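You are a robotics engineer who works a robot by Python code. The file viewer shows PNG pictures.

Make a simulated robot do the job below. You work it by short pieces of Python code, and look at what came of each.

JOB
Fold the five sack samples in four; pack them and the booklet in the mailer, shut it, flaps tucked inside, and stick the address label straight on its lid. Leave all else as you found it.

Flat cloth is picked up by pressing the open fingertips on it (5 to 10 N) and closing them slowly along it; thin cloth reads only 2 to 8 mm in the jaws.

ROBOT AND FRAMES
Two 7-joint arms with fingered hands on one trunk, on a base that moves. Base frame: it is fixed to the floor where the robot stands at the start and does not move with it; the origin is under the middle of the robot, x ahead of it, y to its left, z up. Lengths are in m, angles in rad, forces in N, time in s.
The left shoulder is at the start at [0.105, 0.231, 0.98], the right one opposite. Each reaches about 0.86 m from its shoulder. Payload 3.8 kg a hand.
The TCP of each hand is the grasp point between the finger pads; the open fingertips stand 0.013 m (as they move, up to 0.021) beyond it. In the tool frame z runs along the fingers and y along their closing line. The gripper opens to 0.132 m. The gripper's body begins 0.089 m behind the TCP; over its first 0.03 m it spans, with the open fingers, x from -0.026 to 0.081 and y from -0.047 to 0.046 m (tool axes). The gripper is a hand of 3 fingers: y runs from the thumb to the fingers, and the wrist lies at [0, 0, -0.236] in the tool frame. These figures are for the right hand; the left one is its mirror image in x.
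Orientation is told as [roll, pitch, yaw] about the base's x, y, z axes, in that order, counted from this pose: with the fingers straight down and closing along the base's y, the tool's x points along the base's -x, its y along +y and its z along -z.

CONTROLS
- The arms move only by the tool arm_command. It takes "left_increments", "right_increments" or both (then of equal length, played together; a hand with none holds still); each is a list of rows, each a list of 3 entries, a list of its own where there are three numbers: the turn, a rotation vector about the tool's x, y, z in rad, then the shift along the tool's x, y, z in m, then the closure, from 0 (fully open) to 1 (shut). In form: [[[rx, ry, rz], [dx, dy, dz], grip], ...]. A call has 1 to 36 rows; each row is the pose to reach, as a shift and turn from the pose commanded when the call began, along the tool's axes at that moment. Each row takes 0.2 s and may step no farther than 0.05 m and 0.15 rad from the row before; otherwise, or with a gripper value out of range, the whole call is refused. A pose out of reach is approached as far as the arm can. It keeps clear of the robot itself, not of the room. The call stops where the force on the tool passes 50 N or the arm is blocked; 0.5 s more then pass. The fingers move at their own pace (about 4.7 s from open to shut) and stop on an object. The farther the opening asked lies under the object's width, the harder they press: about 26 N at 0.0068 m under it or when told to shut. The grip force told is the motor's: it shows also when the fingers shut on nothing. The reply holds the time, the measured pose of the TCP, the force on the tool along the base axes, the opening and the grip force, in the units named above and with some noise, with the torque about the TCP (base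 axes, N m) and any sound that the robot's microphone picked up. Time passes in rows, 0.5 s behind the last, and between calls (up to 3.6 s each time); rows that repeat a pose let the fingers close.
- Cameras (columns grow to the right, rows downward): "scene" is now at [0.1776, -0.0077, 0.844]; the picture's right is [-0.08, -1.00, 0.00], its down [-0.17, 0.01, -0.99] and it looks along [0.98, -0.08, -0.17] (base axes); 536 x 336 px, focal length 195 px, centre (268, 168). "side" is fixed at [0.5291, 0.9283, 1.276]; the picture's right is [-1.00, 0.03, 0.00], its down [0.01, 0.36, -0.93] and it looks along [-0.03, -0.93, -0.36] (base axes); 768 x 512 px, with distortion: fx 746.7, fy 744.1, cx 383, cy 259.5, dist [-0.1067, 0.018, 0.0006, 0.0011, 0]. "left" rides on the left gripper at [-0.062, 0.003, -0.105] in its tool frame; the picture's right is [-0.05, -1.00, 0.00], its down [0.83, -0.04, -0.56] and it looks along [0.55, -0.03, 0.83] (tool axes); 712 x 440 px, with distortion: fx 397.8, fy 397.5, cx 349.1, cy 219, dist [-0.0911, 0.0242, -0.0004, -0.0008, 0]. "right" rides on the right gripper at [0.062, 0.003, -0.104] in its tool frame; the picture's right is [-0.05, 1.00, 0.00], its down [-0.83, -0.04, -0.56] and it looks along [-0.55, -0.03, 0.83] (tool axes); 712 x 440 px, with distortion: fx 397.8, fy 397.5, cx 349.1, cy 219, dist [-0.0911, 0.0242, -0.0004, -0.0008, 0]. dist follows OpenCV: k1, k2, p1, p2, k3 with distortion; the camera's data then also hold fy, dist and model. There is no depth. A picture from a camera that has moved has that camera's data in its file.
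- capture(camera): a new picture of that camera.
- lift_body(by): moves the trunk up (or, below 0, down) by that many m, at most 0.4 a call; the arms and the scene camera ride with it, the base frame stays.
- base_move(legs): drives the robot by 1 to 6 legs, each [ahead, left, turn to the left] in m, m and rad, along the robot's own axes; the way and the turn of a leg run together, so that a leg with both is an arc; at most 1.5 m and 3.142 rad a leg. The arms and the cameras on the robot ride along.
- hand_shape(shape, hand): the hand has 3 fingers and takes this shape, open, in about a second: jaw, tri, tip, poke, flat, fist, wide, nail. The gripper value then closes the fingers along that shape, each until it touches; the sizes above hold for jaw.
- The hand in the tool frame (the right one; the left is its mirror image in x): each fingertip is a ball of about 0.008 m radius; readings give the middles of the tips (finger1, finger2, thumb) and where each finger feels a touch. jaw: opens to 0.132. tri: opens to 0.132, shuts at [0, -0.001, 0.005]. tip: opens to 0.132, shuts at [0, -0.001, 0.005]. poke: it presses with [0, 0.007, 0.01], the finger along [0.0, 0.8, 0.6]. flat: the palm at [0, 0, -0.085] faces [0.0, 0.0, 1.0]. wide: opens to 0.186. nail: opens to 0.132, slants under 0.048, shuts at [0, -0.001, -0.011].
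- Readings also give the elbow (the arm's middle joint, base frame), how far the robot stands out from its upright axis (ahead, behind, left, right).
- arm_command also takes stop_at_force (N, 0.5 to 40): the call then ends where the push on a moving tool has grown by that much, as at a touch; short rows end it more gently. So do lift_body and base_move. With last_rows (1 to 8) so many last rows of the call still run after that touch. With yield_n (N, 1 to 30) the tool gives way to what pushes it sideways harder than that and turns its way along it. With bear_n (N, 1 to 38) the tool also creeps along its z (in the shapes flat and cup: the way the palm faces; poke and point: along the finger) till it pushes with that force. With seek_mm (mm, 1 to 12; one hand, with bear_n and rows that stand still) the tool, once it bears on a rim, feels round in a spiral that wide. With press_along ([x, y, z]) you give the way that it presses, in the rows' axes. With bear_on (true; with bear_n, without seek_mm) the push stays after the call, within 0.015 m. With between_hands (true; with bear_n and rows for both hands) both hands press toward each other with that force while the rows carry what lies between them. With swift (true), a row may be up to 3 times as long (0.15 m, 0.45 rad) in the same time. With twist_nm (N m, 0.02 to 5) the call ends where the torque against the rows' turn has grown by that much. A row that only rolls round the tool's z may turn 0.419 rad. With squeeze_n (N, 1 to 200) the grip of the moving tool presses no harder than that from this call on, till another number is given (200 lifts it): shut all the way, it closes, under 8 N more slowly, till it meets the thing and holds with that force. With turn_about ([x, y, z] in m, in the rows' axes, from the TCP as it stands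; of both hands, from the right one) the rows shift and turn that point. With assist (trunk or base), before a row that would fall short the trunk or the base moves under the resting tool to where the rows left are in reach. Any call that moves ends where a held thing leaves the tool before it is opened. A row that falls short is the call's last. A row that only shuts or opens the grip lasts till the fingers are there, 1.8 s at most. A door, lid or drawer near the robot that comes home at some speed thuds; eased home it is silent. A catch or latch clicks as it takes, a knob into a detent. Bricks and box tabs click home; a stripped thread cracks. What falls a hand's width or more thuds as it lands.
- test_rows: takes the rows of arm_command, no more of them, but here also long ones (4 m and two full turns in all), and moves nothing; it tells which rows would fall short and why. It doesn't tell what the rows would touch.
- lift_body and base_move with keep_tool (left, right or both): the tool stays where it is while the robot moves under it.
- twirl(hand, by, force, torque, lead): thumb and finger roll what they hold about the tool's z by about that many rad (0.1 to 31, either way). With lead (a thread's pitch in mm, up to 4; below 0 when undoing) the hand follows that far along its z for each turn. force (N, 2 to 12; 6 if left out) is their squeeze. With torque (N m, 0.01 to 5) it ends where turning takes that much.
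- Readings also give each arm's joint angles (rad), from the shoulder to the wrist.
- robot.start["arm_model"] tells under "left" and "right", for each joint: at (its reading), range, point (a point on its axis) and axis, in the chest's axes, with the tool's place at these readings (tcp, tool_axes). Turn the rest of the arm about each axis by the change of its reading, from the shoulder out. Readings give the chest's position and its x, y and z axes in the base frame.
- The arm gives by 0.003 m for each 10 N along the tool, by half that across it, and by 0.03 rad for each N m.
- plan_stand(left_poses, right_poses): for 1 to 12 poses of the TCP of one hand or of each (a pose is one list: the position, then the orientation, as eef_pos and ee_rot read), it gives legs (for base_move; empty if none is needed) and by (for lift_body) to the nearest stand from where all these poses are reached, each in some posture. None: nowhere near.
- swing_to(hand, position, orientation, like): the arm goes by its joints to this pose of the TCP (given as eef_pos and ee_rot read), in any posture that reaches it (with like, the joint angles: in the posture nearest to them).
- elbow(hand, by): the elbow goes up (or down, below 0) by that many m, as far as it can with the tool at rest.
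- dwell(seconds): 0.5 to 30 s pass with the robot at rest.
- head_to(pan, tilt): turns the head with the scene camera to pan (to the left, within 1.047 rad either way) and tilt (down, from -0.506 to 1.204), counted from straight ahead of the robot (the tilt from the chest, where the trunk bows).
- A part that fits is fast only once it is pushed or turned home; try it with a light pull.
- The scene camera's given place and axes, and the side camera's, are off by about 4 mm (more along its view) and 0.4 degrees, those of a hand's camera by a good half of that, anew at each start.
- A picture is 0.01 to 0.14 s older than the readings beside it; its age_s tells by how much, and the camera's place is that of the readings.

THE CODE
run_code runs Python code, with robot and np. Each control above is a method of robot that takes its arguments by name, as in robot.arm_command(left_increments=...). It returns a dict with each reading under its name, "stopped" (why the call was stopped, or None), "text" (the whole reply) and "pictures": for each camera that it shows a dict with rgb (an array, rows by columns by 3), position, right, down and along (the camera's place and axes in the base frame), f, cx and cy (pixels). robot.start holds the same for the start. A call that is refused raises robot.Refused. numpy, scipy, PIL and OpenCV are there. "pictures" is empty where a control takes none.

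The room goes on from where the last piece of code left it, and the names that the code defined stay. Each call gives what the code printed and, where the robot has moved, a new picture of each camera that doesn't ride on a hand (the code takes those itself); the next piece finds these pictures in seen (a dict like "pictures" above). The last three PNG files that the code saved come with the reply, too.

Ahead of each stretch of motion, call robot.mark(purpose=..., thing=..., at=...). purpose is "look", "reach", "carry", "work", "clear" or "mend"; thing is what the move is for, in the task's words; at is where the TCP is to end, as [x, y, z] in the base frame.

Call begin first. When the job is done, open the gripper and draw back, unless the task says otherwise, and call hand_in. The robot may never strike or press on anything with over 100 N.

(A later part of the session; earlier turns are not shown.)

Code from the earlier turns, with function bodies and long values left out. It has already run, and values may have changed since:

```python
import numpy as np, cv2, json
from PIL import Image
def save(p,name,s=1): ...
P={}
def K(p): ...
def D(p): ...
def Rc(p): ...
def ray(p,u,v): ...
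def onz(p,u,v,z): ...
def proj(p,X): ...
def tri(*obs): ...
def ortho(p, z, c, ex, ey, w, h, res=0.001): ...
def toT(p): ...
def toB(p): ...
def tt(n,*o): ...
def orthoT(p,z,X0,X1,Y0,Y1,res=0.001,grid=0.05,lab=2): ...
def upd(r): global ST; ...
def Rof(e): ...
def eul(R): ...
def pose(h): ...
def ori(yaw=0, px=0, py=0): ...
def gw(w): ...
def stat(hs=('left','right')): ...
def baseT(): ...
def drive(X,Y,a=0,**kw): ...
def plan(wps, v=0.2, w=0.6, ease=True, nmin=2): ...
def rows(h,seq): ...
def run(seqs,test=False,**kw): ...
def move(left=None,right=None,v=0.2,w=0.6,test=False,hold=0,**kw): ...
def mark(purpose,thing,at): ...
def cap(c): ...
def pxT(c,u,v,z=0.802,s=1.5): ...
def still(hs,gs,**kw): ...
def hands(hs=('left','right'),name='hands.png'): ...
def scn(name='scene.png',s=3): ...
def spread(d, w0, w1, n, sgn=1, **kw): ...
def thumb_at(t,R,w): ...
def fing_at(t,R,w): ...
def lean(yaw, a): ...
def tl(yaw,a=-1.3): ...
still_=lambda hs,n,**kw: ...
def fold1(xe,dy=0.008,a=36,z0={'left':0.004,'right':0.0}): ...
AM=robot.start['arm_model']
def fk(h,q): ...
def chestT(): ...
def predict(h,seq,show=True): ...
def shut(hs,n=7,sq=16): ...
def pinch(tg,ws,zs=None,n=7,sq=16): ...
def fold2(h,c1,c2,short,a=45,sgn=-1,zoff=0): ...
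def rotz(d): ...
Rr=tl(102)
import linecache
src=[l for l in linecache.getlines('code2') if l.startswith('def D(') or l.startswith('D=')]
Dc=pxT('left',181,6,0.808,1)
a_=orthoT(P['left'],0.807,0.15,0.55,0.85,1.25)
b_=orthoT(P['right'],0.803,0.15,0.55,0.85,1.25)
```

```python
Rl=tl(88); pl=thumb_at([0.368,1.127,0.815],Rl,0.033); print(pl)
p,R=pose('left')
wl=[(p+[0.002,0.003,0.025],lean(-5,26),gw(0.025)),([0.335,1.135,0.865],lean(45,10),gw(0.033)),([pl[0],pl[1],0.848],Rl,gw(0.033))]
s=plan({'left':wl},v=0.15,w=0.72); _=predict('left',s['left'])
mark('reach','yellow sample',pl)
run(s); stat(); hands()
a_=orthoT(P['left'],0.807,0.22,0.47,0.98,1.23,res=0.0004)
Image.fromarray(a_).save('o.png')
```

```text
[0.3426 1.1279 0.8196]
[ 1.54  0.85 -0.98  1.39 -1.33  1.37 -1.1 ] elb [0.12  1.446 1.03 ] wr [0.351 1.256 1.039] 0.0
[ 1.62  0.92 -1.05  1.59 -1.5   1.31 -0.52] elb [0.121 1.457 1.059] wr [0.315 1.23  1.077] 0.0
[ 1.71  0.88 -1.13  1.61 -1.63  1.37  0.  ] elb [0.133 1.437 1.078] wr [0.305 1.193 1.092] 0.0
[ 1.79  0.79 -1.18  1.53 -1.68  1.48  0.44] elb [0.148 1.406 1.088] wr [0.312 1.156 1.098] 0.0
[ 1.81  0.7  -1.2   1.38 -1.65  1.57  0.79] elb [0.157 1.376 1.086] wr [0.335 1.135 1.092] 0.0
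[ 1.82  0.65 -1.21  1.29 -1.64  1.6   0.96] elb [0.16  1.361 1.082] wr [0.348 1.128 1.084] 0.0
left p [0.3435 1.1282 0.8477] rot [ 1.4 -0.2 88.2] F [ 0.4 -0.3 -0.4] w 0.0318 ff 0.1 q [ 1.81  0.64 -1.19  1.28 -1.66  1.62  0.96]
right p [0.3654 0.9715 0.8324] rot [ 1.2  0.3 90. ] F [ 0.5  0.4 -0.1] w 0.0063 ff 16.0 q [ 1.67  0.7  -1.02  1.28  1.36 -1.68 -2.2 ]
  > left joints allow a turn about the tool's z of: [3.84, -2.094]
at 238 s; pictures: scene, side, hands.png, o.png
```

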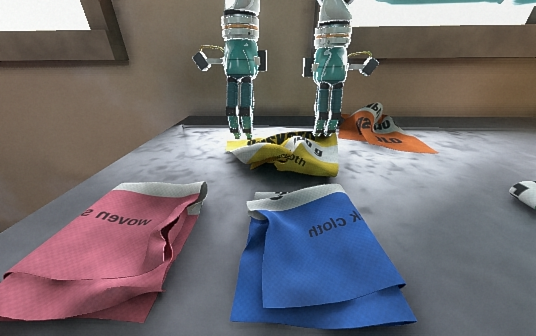

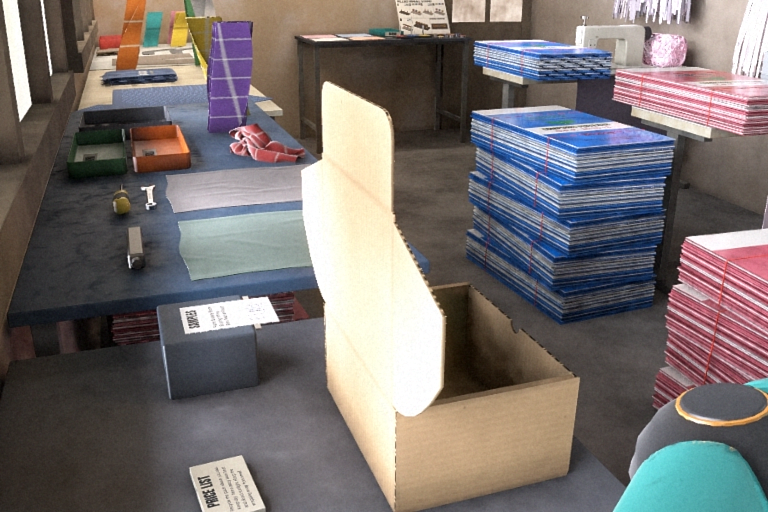

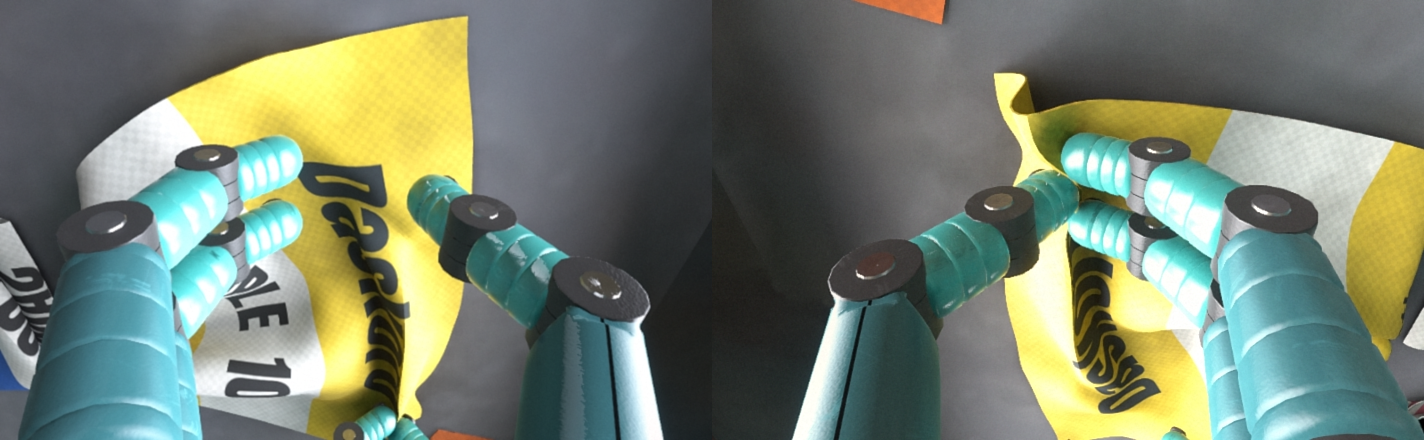

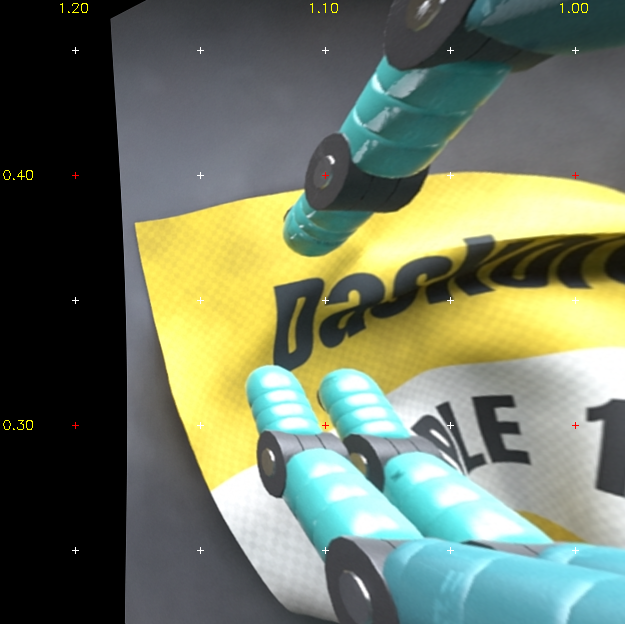

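```python
Rl=tl(98); pl=thumb_at([0.379,1.140,0.815],Rl,0.033); print(pl)
mark('reach','yellow sample',pl)
move(left=[([pl[0],pl[1],0.832],Rl,gw(0.033))],v=0.08)
r=pinch({'left':(pl[:2],Rl)},{'left':0.033}); hands()
```

```text
[0.3538 1.1365 0.8196]
left p [0.3548 1.136  0.8214] rot [ 0.6  0.3 98.1] F [0.9 0.8 7.2] w 0.0327 ff 0.1 q [ 1.77  0.63 -1.2   1.24 -1.69  1.56  1.08]
  > left joints allow a turn about the tool's z of: [4.014, -1.92]
left p [0.354  1.1354 0.8186] rot [ 1.   0.3 98.1] F [-0.1  0.7  6.1] w 0.0084 ff 16.1 q [ 1.76  0.63 -1.2   1.23 -1.69  1.56  1.08]
  > left joints allow a turn about the tool's z of: [4.014, -1.92]
[[-0.0121, 0.0069, 0.0026], [0.0122, 0.0076, 0.0029], [-0.0009, -0.0052, 0.0014]]
at 244 s; pictures: scene, side, hands.png
```

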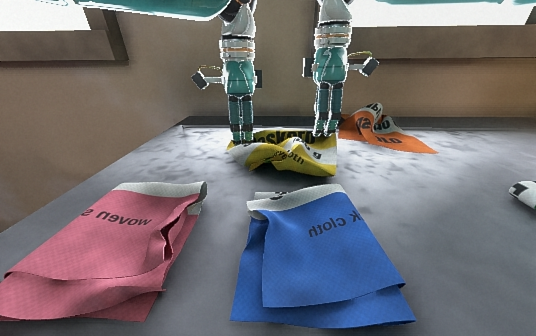

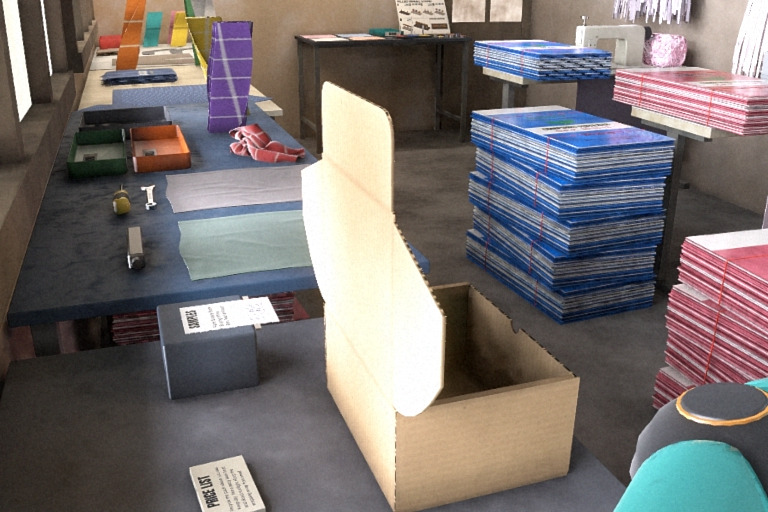

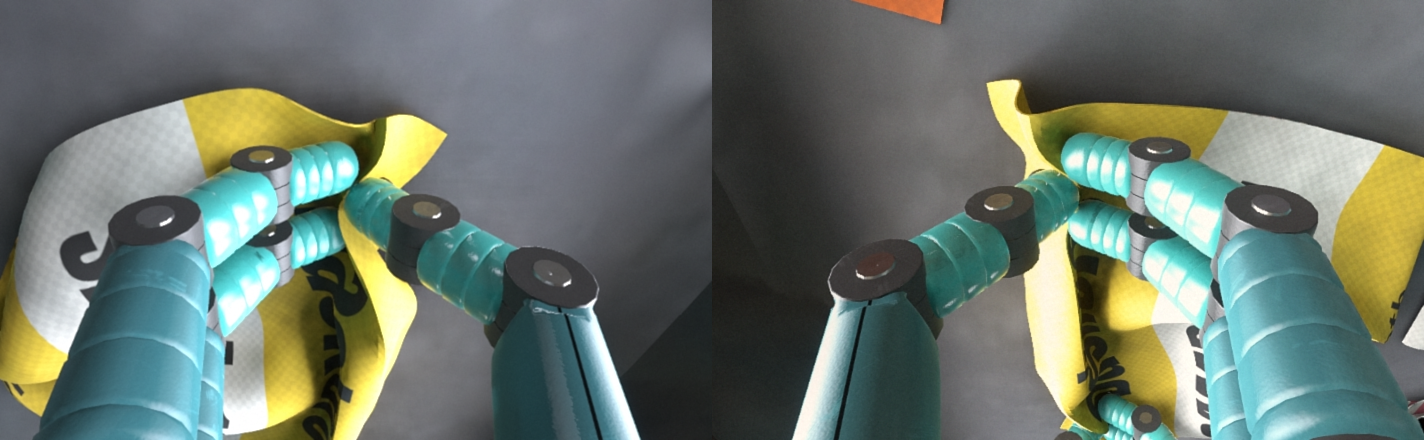

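```python
print(np.array(AM['left']['range']).round(2).tolist())
Yl,Yr=1.150,0.972
wl=[([0.357,1.145,0.87],lean(92,3),1),([0.36,Yl,1.065],lean(90,12),1)]
wr=[([0.360,Yr,0.87],lean(90,3),1),([0.355,Yr,1.061],lean(90,12),1)]
s=plan({'left':wl,'right':wr},v=0.18); _=predict('left',s['left']); _=predict('right',s['right'])
```

```text
[[-1.15, 2.97], [-0.4, 2.57], [-2.57, 2.57], [0.03, 2.51], [-2.86, 2.86], [-2.01, 2.01], [-3.0, 3.0]]
[ 1.78  0.66 -1.19  1.27 -1.69  1.57  1.06] elb [0.158 1.366 1.072] wr [0.354 1.14  1.072] 0.0
[ 1.92  0.75 -1.13  1.39 -1.65  1.68  1.03] elb [0.155 1.383 1.127] wr [0.333 1.148 1.176] 0.0
[ 2.09  0.78 -1.07  1.36 -1.61  1.79  1.  ] elb [0.148 1.379 1.182] wr [0.314 1.15  1.279] 0.0
[ 2.12  0.78 -1.07  1.35 -1.6   1.81  0.99] elb [0.146 1.377 1.191] wr [0.311 1.15  1.296] 0.0
[ 1.68  0.72 -1.02  1.34  1.36 -1.69 -2.17] elb [0.17  0.745 1.052] wr [0.362 0.972 1.081] 0.0
[ 1.78  0.8  -0.96  1.49  1.38 -1.78 -2.08] elb [0.171 0.731 1.093] wr [0.331 0.972 1.166] 0.0
[ 1.95  0.83 -0.9   1.47  1.44 -1.9  -2.07] elb [0.17  0.737 1.15 ] wr [0.309 0.972 1.272] 0.0
[ 1.99  0.83 -0.89  1.45  1.45 -1.92 -2.07] elb [0.169 0.74  1.161] wr [0.306 0.972 1.292] 0.0
at 244 s; pictures: none, as the robot has not moved
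```

```python
mark('work','yellow sample',wl[-1][0])
run(s); stat(); hands(); scn()
```

```text
left p [0.3604 1.1494 1.0609] rot [-11.6  -0.5  90.1] F [ 0.4 -1.4 -0.5] w 0.0036 ff 16.2 q [ 2.14  0.79 -1.1   1.34 -1.58  1.79  1.  ]
right p [0.3562 0.9727 1.06  ] rot [-11.4  -0.1  90.2] F [0.3 1.9 0.1] w 0.0063 ff 16.1 q [ 2.11  0.89 -1.1   1.44  1.59 -1.79 -2.08]
  > left joints allow a turn about the tool's z of: [3.84, -1.92]
  > right joints allow a turn about the tool's z of: [5.061, -0.873]
at 247 s; pictures: scene, side, hands.png, scene.png
```

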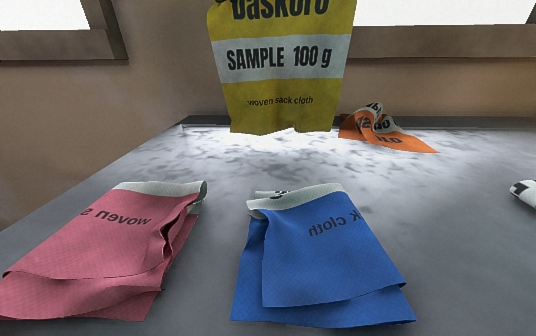

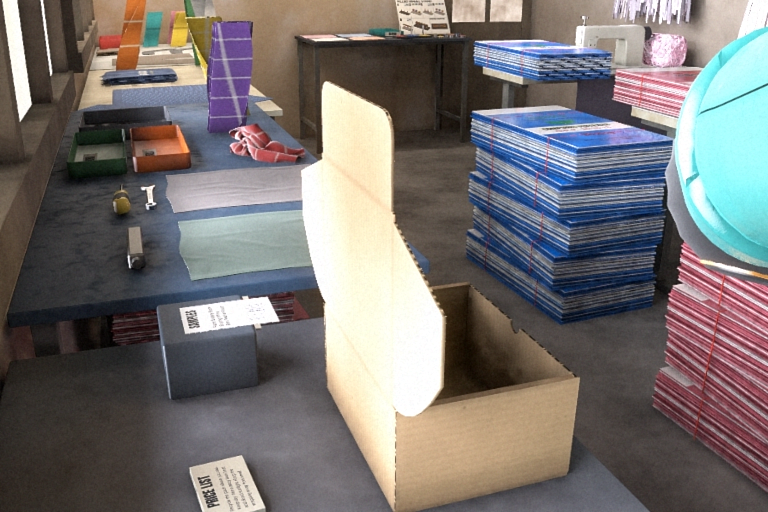

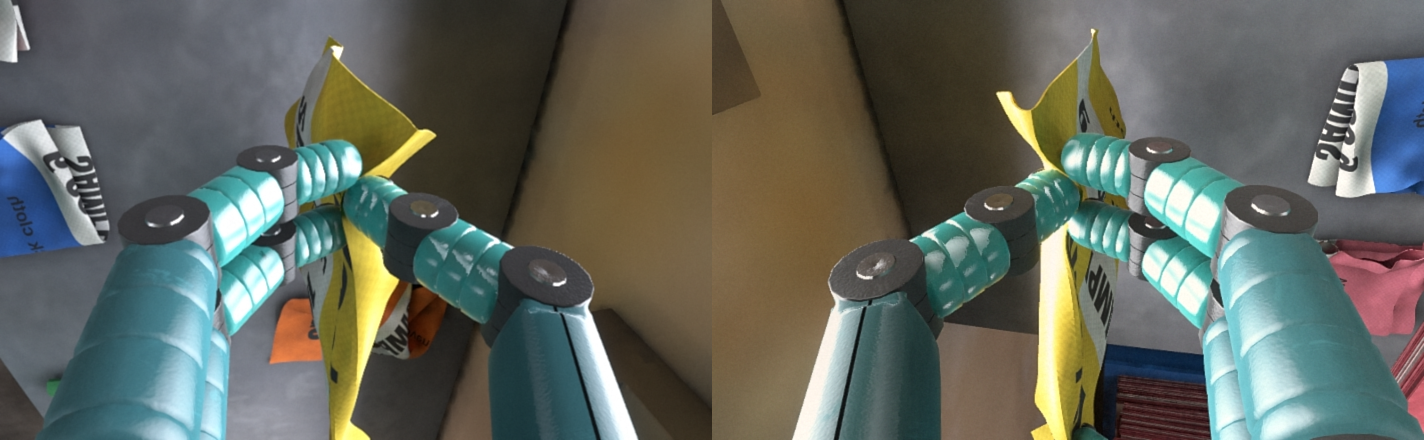

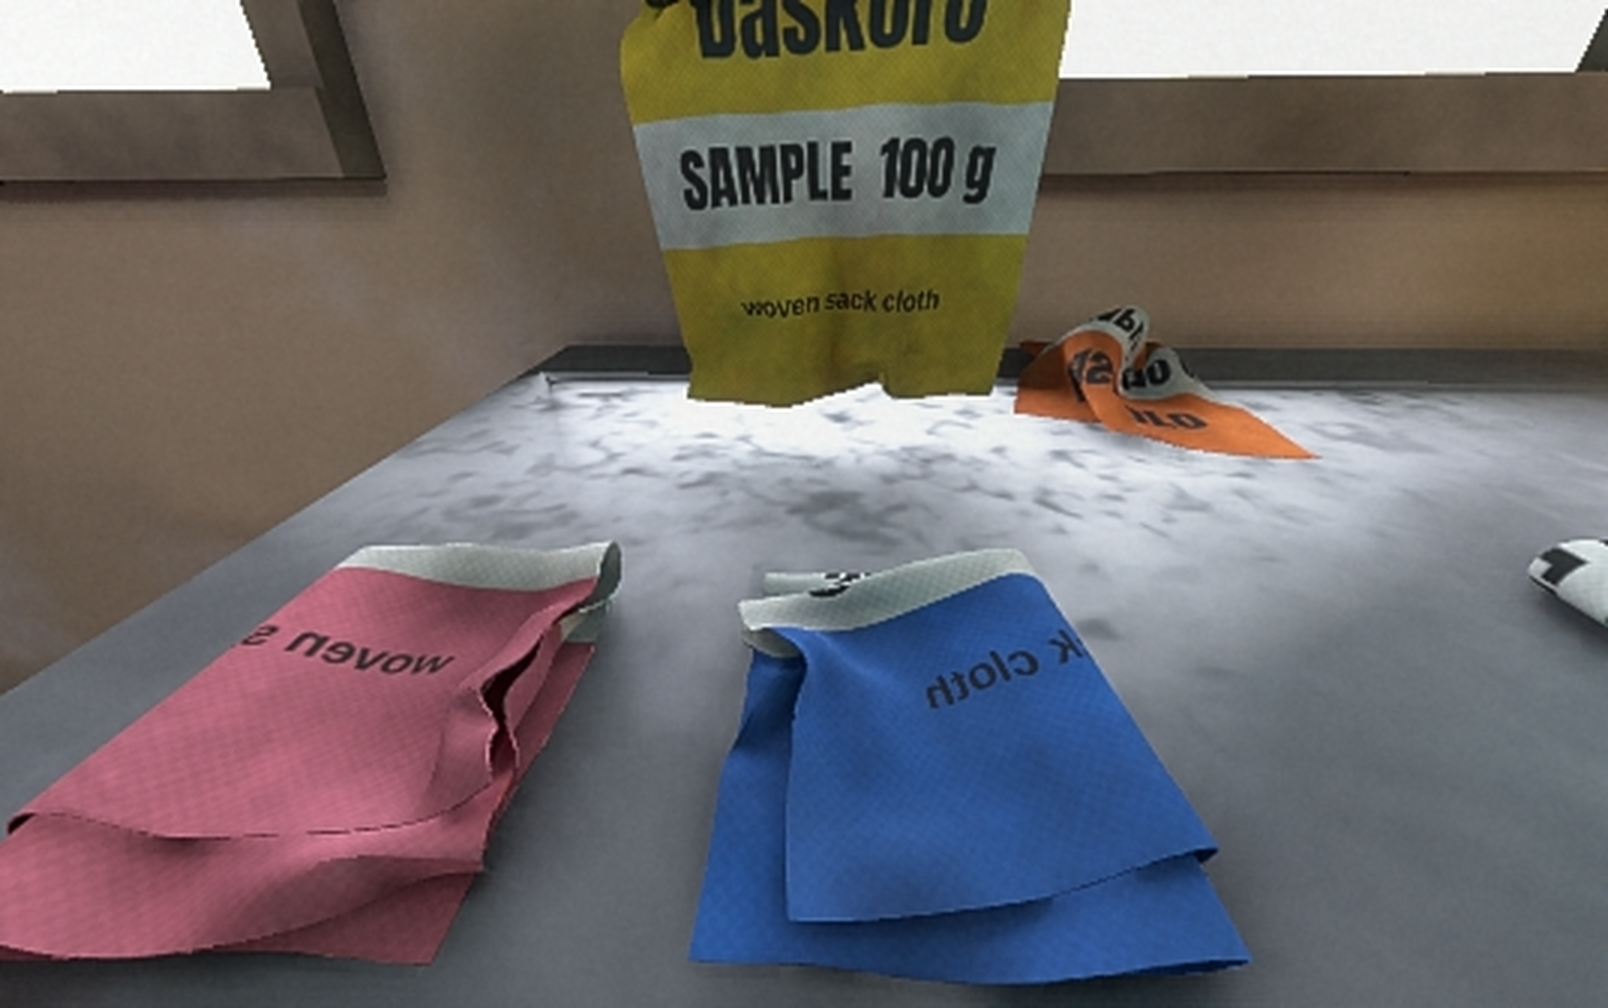

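```python
def atX(pic,u,v,X):
    o_,d_=ray(pic,u,v); a0=toT(o_); a1=toT(o_+d_); t=(X-a0[0])/(a1[0]-a0[0]); return a0+t*(a1-a0)
for X in (0.34,0.36,0.38):
    print(atX(P['scene'],688/3,400/3,X),atX(P['scene'],992/3,395/3,X),atX(P['scene'],635/3,125/3,X),atX(P['scene'],1053/3,102/3,X),atX(P['scene'],661/3,248/3,X))
Image.fromarray(np.hstack([P['left']['rgb'][0:300,230:480],P['right']['rgb'][0:300,230:480]])).resize((1500,900),Image.LANCZOS).save('o.png')
```

```text
[0.34   1.1565 0.8298] [0.34   0.9544 0.8358] [0.34   1.1708 0.986 ] [0.34   0.9468 0.9955] [0.34   1.1638 0.924 ]
[0.36   1.1614 0.823 ] [0.36   0.9486 0.8294] [0.36   1.1765 0.9875] [0.36   0.9407 0.9976] [0.36   1.1691 0.9223]
[0.38   1.1664 0.8163] [0.38   0.9428 0.823 ] [0.38   1.1822 0.9891] [0.38   0.9345 0.9996] [0.38   1.1744 0.9206]
at 247 s; pictures: o.png
```

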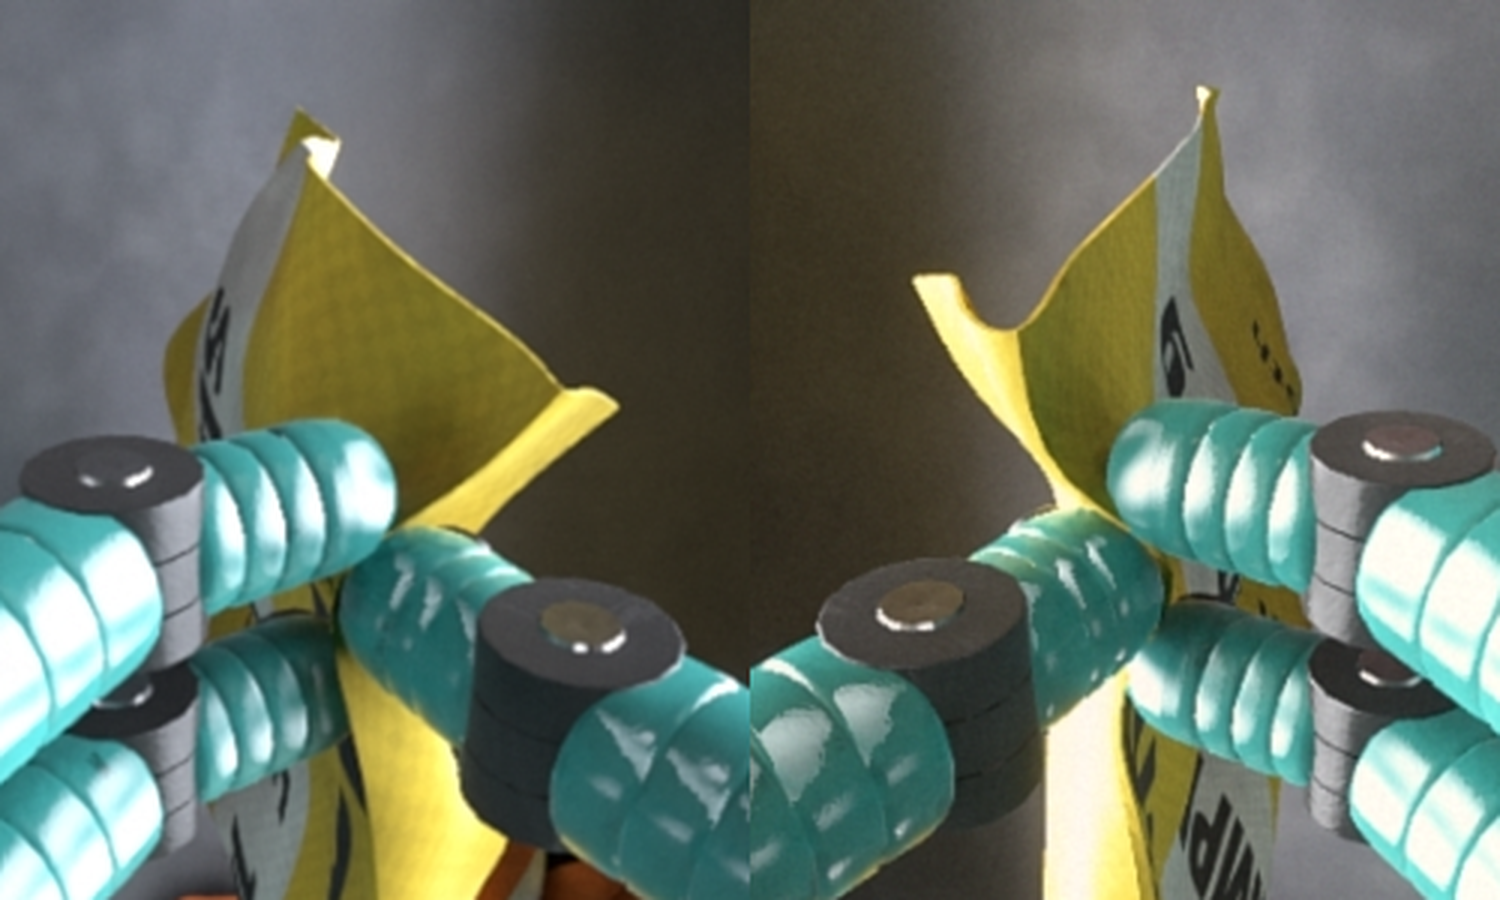

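```python
Yl,Yr=1.148,0.974
pth=[(0.385,1.052,12),(0.365,1.028,10),(0.31,0.99,6),(0.262,0.945,0)]
wl=[([x+0.004,Yl,z+0.004],lean(90,a_),1) for x,z,a_ in pth]
wr=[([x,Yr,z-0.002],lean(90,a_),1) for x,z,a_ in pth]
s=plan({'left':wl,'right':wr},v=0.1); _=predict('left',s['left']); _=predict('right',s['right'])
mark('work','yellow sample',wl[-1][0])
run(s); stat(); hands(); scn()
a_=orthoT(P['left'],0.808,0.15,0.55,0.85,1.25); b_=orthoT(P['right'],0.804,0.15,0.55,0.85,1.25)
Image.fromarray(np.hstack([a_,b_])).resize((1600,800)).save('o.png')
```

```text
[ 2.14  0.76 -1.11  1.26 -1.59  1.78  0.94] elb [0.148 1.366 1.194] wr [0.327 1.147 1.292] 0.0
[ 2.08  0.77 -1.12  1.33 -1.58  1.75  0.99] elb [0.15  1.376 1.177] wr [0.325 1.148 1.261] 0.0
[ 2.01  0.84 -1.11  1.55 -1.53  1.76  1.13] elb [0.146 1.4   1.159] wr [0.29  1.148 1.23 ] 0.0
[ 1.93  0.86 -1.11  1.69 -1.48  1.74  1.23] elb [0.144 1.414 1.137] wr [0.269 1.148 1.193] 0.0
[ 1.91  0.86 -1.11  1.71 -1.48  1.74  1.24] elb [0.143 1.416 1.133] wr [0.266 1.148 1.185] 0.0
[ 2.11  0.87 -1.11  1.38  1.57 -1.78 -2.12] elb [0.163 0.74  1.192] wr [0.323 0.973 1.29 ] 0.0
[ 2.05  0.88 -1.12  1.45  1.57 -1.75 -2.07] elb [0.165 0.732 1.174] wr [0.321 0.974 1.255] 0.0
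[ 1.98  0.93 -1.11  1.65  1.63 -1.74 -1.93] elb [0.161 0.711 1.158] wr [0.286 0.974 1.224] 0.0
[ 1.9   0.95 -1.12  1.78  1.67 -1.72 -1.84] elb [0.159 0.699 1.138] wr [0.265 0.974 1.186] 0.0
[ 1.89  0.95 -1.12  1.79  1.68 -1.71 -1.83] elb [0.158 0.697 1.134] wr [0.262 0.974 1.179] 0.0
left p [0.2667 1.1475 0.9485] rot [-0.2  0.4 90. ] F [ 0.4 -0.4 -0.3] w 0.0036 ff 15.8 q [ 1.9   0.86 -1.11  1.71 -1.48  1.73  1.24]
right p [0.2631 0.9731 0.9431] rot [-0.5  0.3 89.9] F [ 0.1  0.2 -0.1] w 0.0063 ff 16.3 q [ 1.88  0.95 -1.12  1.8   1.66 -1.72 -1.83]
  > left joints allow a turn about the tool's z of: [4.189, -1.745]
  > right joints allow a turn about the tool's z of: [4.887, -1.047]
at 250 s; pictures: scene, side, hands.png, scene.png, o.png
```

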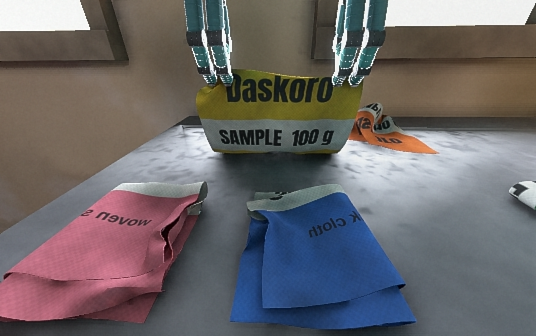

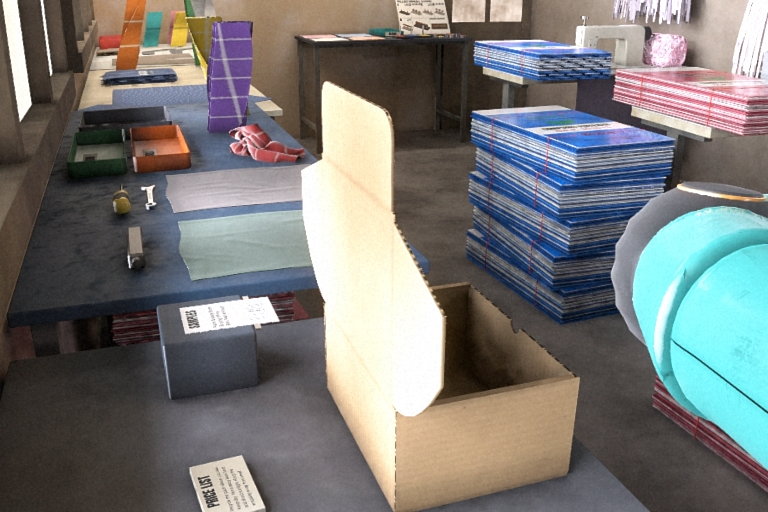

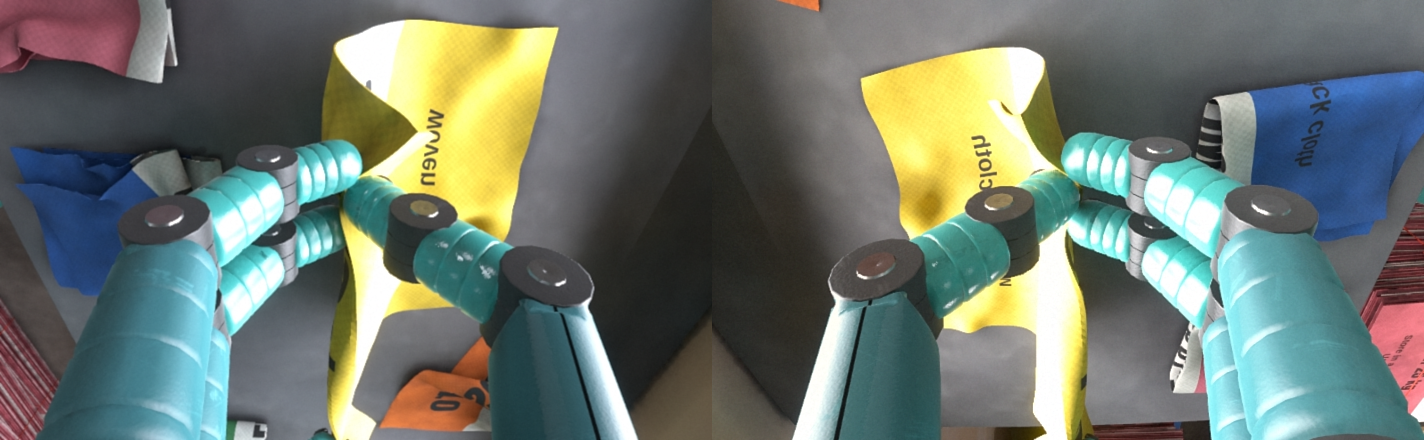

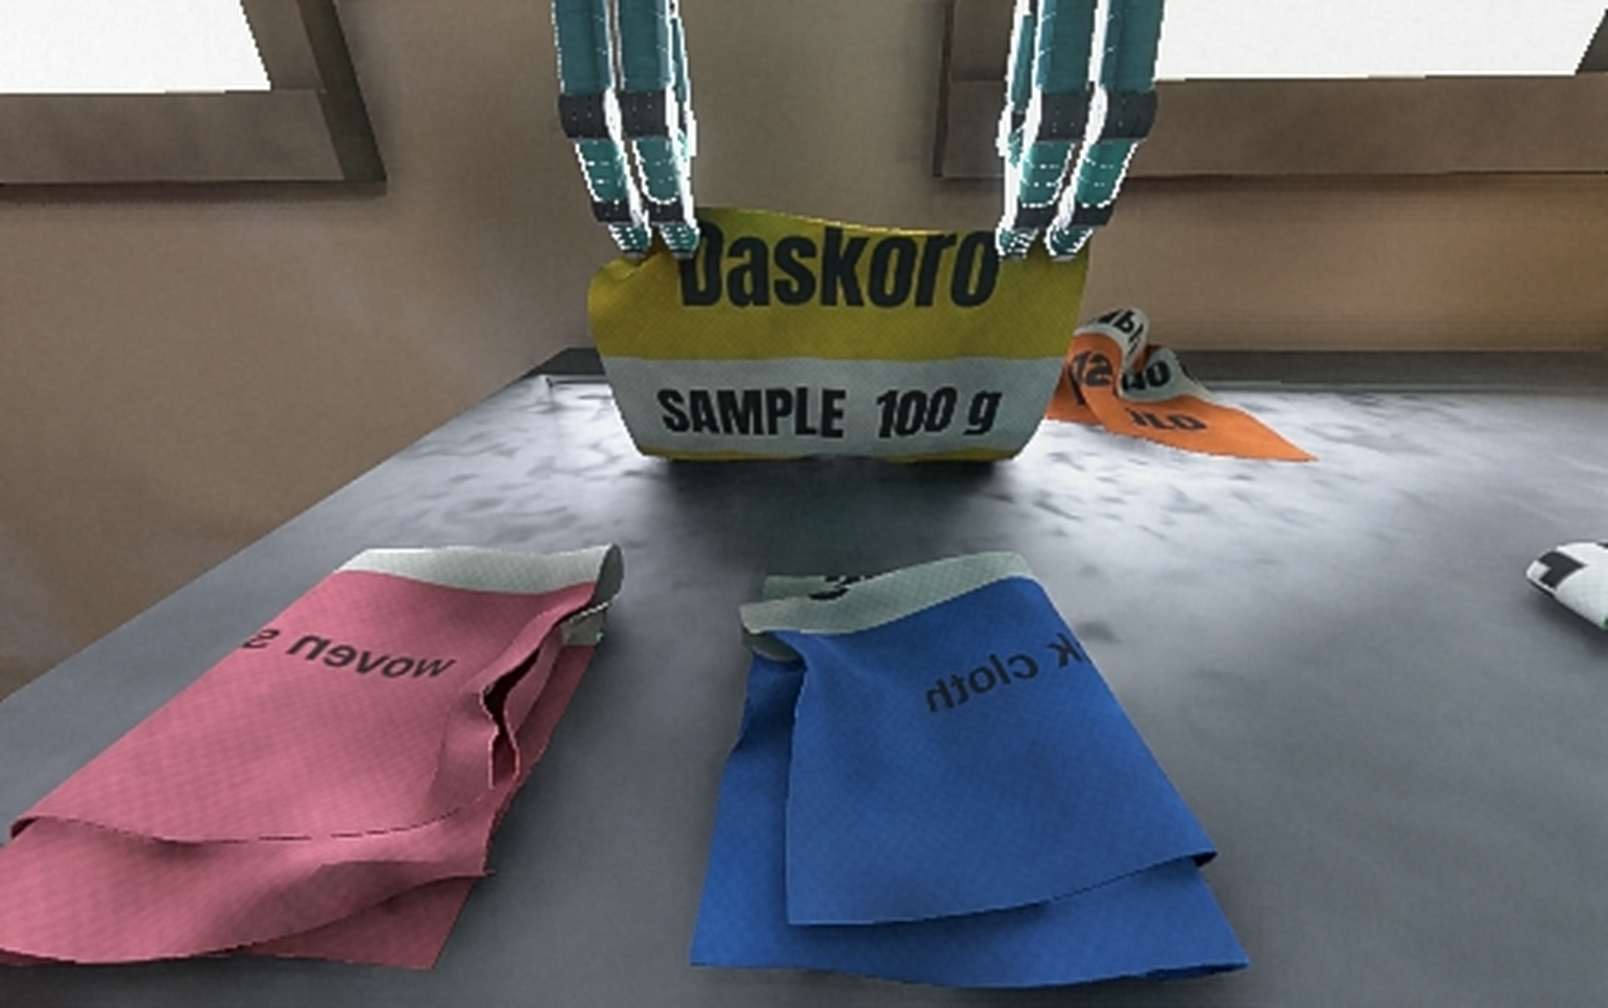

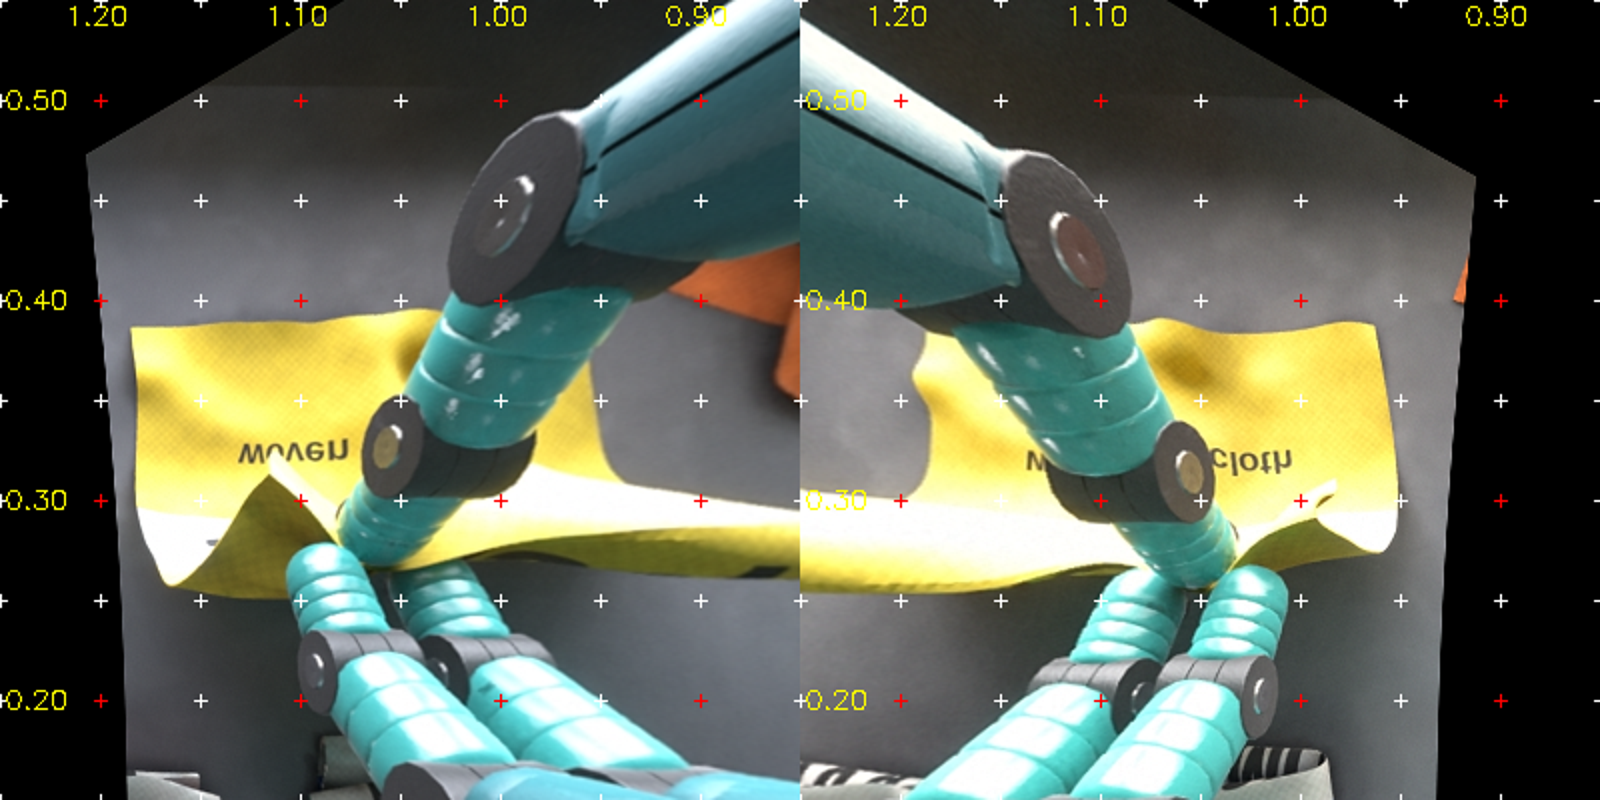

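```python
pth=[(0.266,0.915,-2,0.1),(0.298,0.882,-6,0.5),(0.335,0.853,-10,0.9),(0.356,0.829,-12,1)]
wl=[([x+0.002,Yl-0.012*k,z+0.004],lean(90,a_),1) for x,z,a_,k in pth]
wr=[([x,Yr-0.010*k,z-0.001],lean(90,a_),1) for x,z,a_,k in pth]
s=plan({'left':wl,'right':wr},v=0.09); _=predict('left',s['left']); _=predict('right',s['right'])
mark('work','yellow sample',wl[-1][0])
run(s); stat(); hands(); scn()
a_=orthoT(P['left'],0.808,0.15,0.55,0.85,1.25); b_=orthoT(P['right'],0.804,0.15,0.55,0.85,1.25)
Image.fromarray(np.hstack([a_,b_])).resize((1600,800)).save('o.png')
```

```text
[ 1.89  0.86 -1.12  1.7  -1.49  1.72  1.23] elb [0.143 1.416 1.128] wr [0.269 1.149 1.176] 0.0001
[ 1.84  0.78 -1.16  1.54 -1.51  1.7   1.13] elb [0.151 1.398 1.105] wr [0.306 1.144 1.132] 0.0
[ 1.84  0.64 -1.2   1.2  -1.52  1.7   0.93] elb [0.161 1.356 1.09 ] wr [0.366 1.138 1.098] 0.0
[ 1.85  0.5  -1.23  0.88 -1.53  1.69  0.74] elb [0.166 1.312 1.077] wr [0.407 1.136 1.064] 0.0
[ 1.85  0.5  -1.23  0.88 -1.53  1.69  0.74] elb [0.166 1.312 1.077] wr [0.407 1.136 1.064] 0.0
[ 1.87  0.95 -1.12  1.79  1.66 -1.71 -1.83] elb [0.158 0.697 1.129] wr [0.264 0.974 1.17 ] 0.0001
[ 1.81  0.89 -1.16  1.64  1.64 -1.67 -1.96] elb [0.163 0.708 1.105] wr [0.304 0.971 1.127] 0.0
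[ 1.79  0.79 -1.2   1.34  1.64 -1.68 -2.16] elb [0.172 0.736 1.089] wr [0.364 0.966 1.093] 0.0
[ 1.78  0.68 -1.22  1.07  1.63 -1.68 -2.33] elb [0.179 0.769 1.074] wr [0.405 0.964 1.059] 0.0
[ 1.78  0.68 -1.22  1.07  1.63 -1.68 -2.33] elb [0.179 0.769 1.074] wr [0.405 0.964 1.059] 0.0
left p [0.3586 1.1369 0.8328] rot [11.9 -0.2 90. ] F [ 0.2 -0.9 -0.6] w 0.0036 ff 15.8 q [ 1.85  0.5  -1.23  0.88 -1.53  1.7   0.74]
right p [0.3559 0.9646 0.8281] rot [12.  -0.2 89.8] F [-0.1  0.   0.2] w 0.0063 ff 15.8 q [ 1.78  0.68 -1.22  1.07  1.63 -1.68 -2.32]
  > left joints allow a turn about the tool's z of: [3.665, -2.269]
  > right joints allow a turn about the tool's z of: [5.236, -0.524]
at 252 s; pictures: scene, side, hands.png, scene.png, o.png
```

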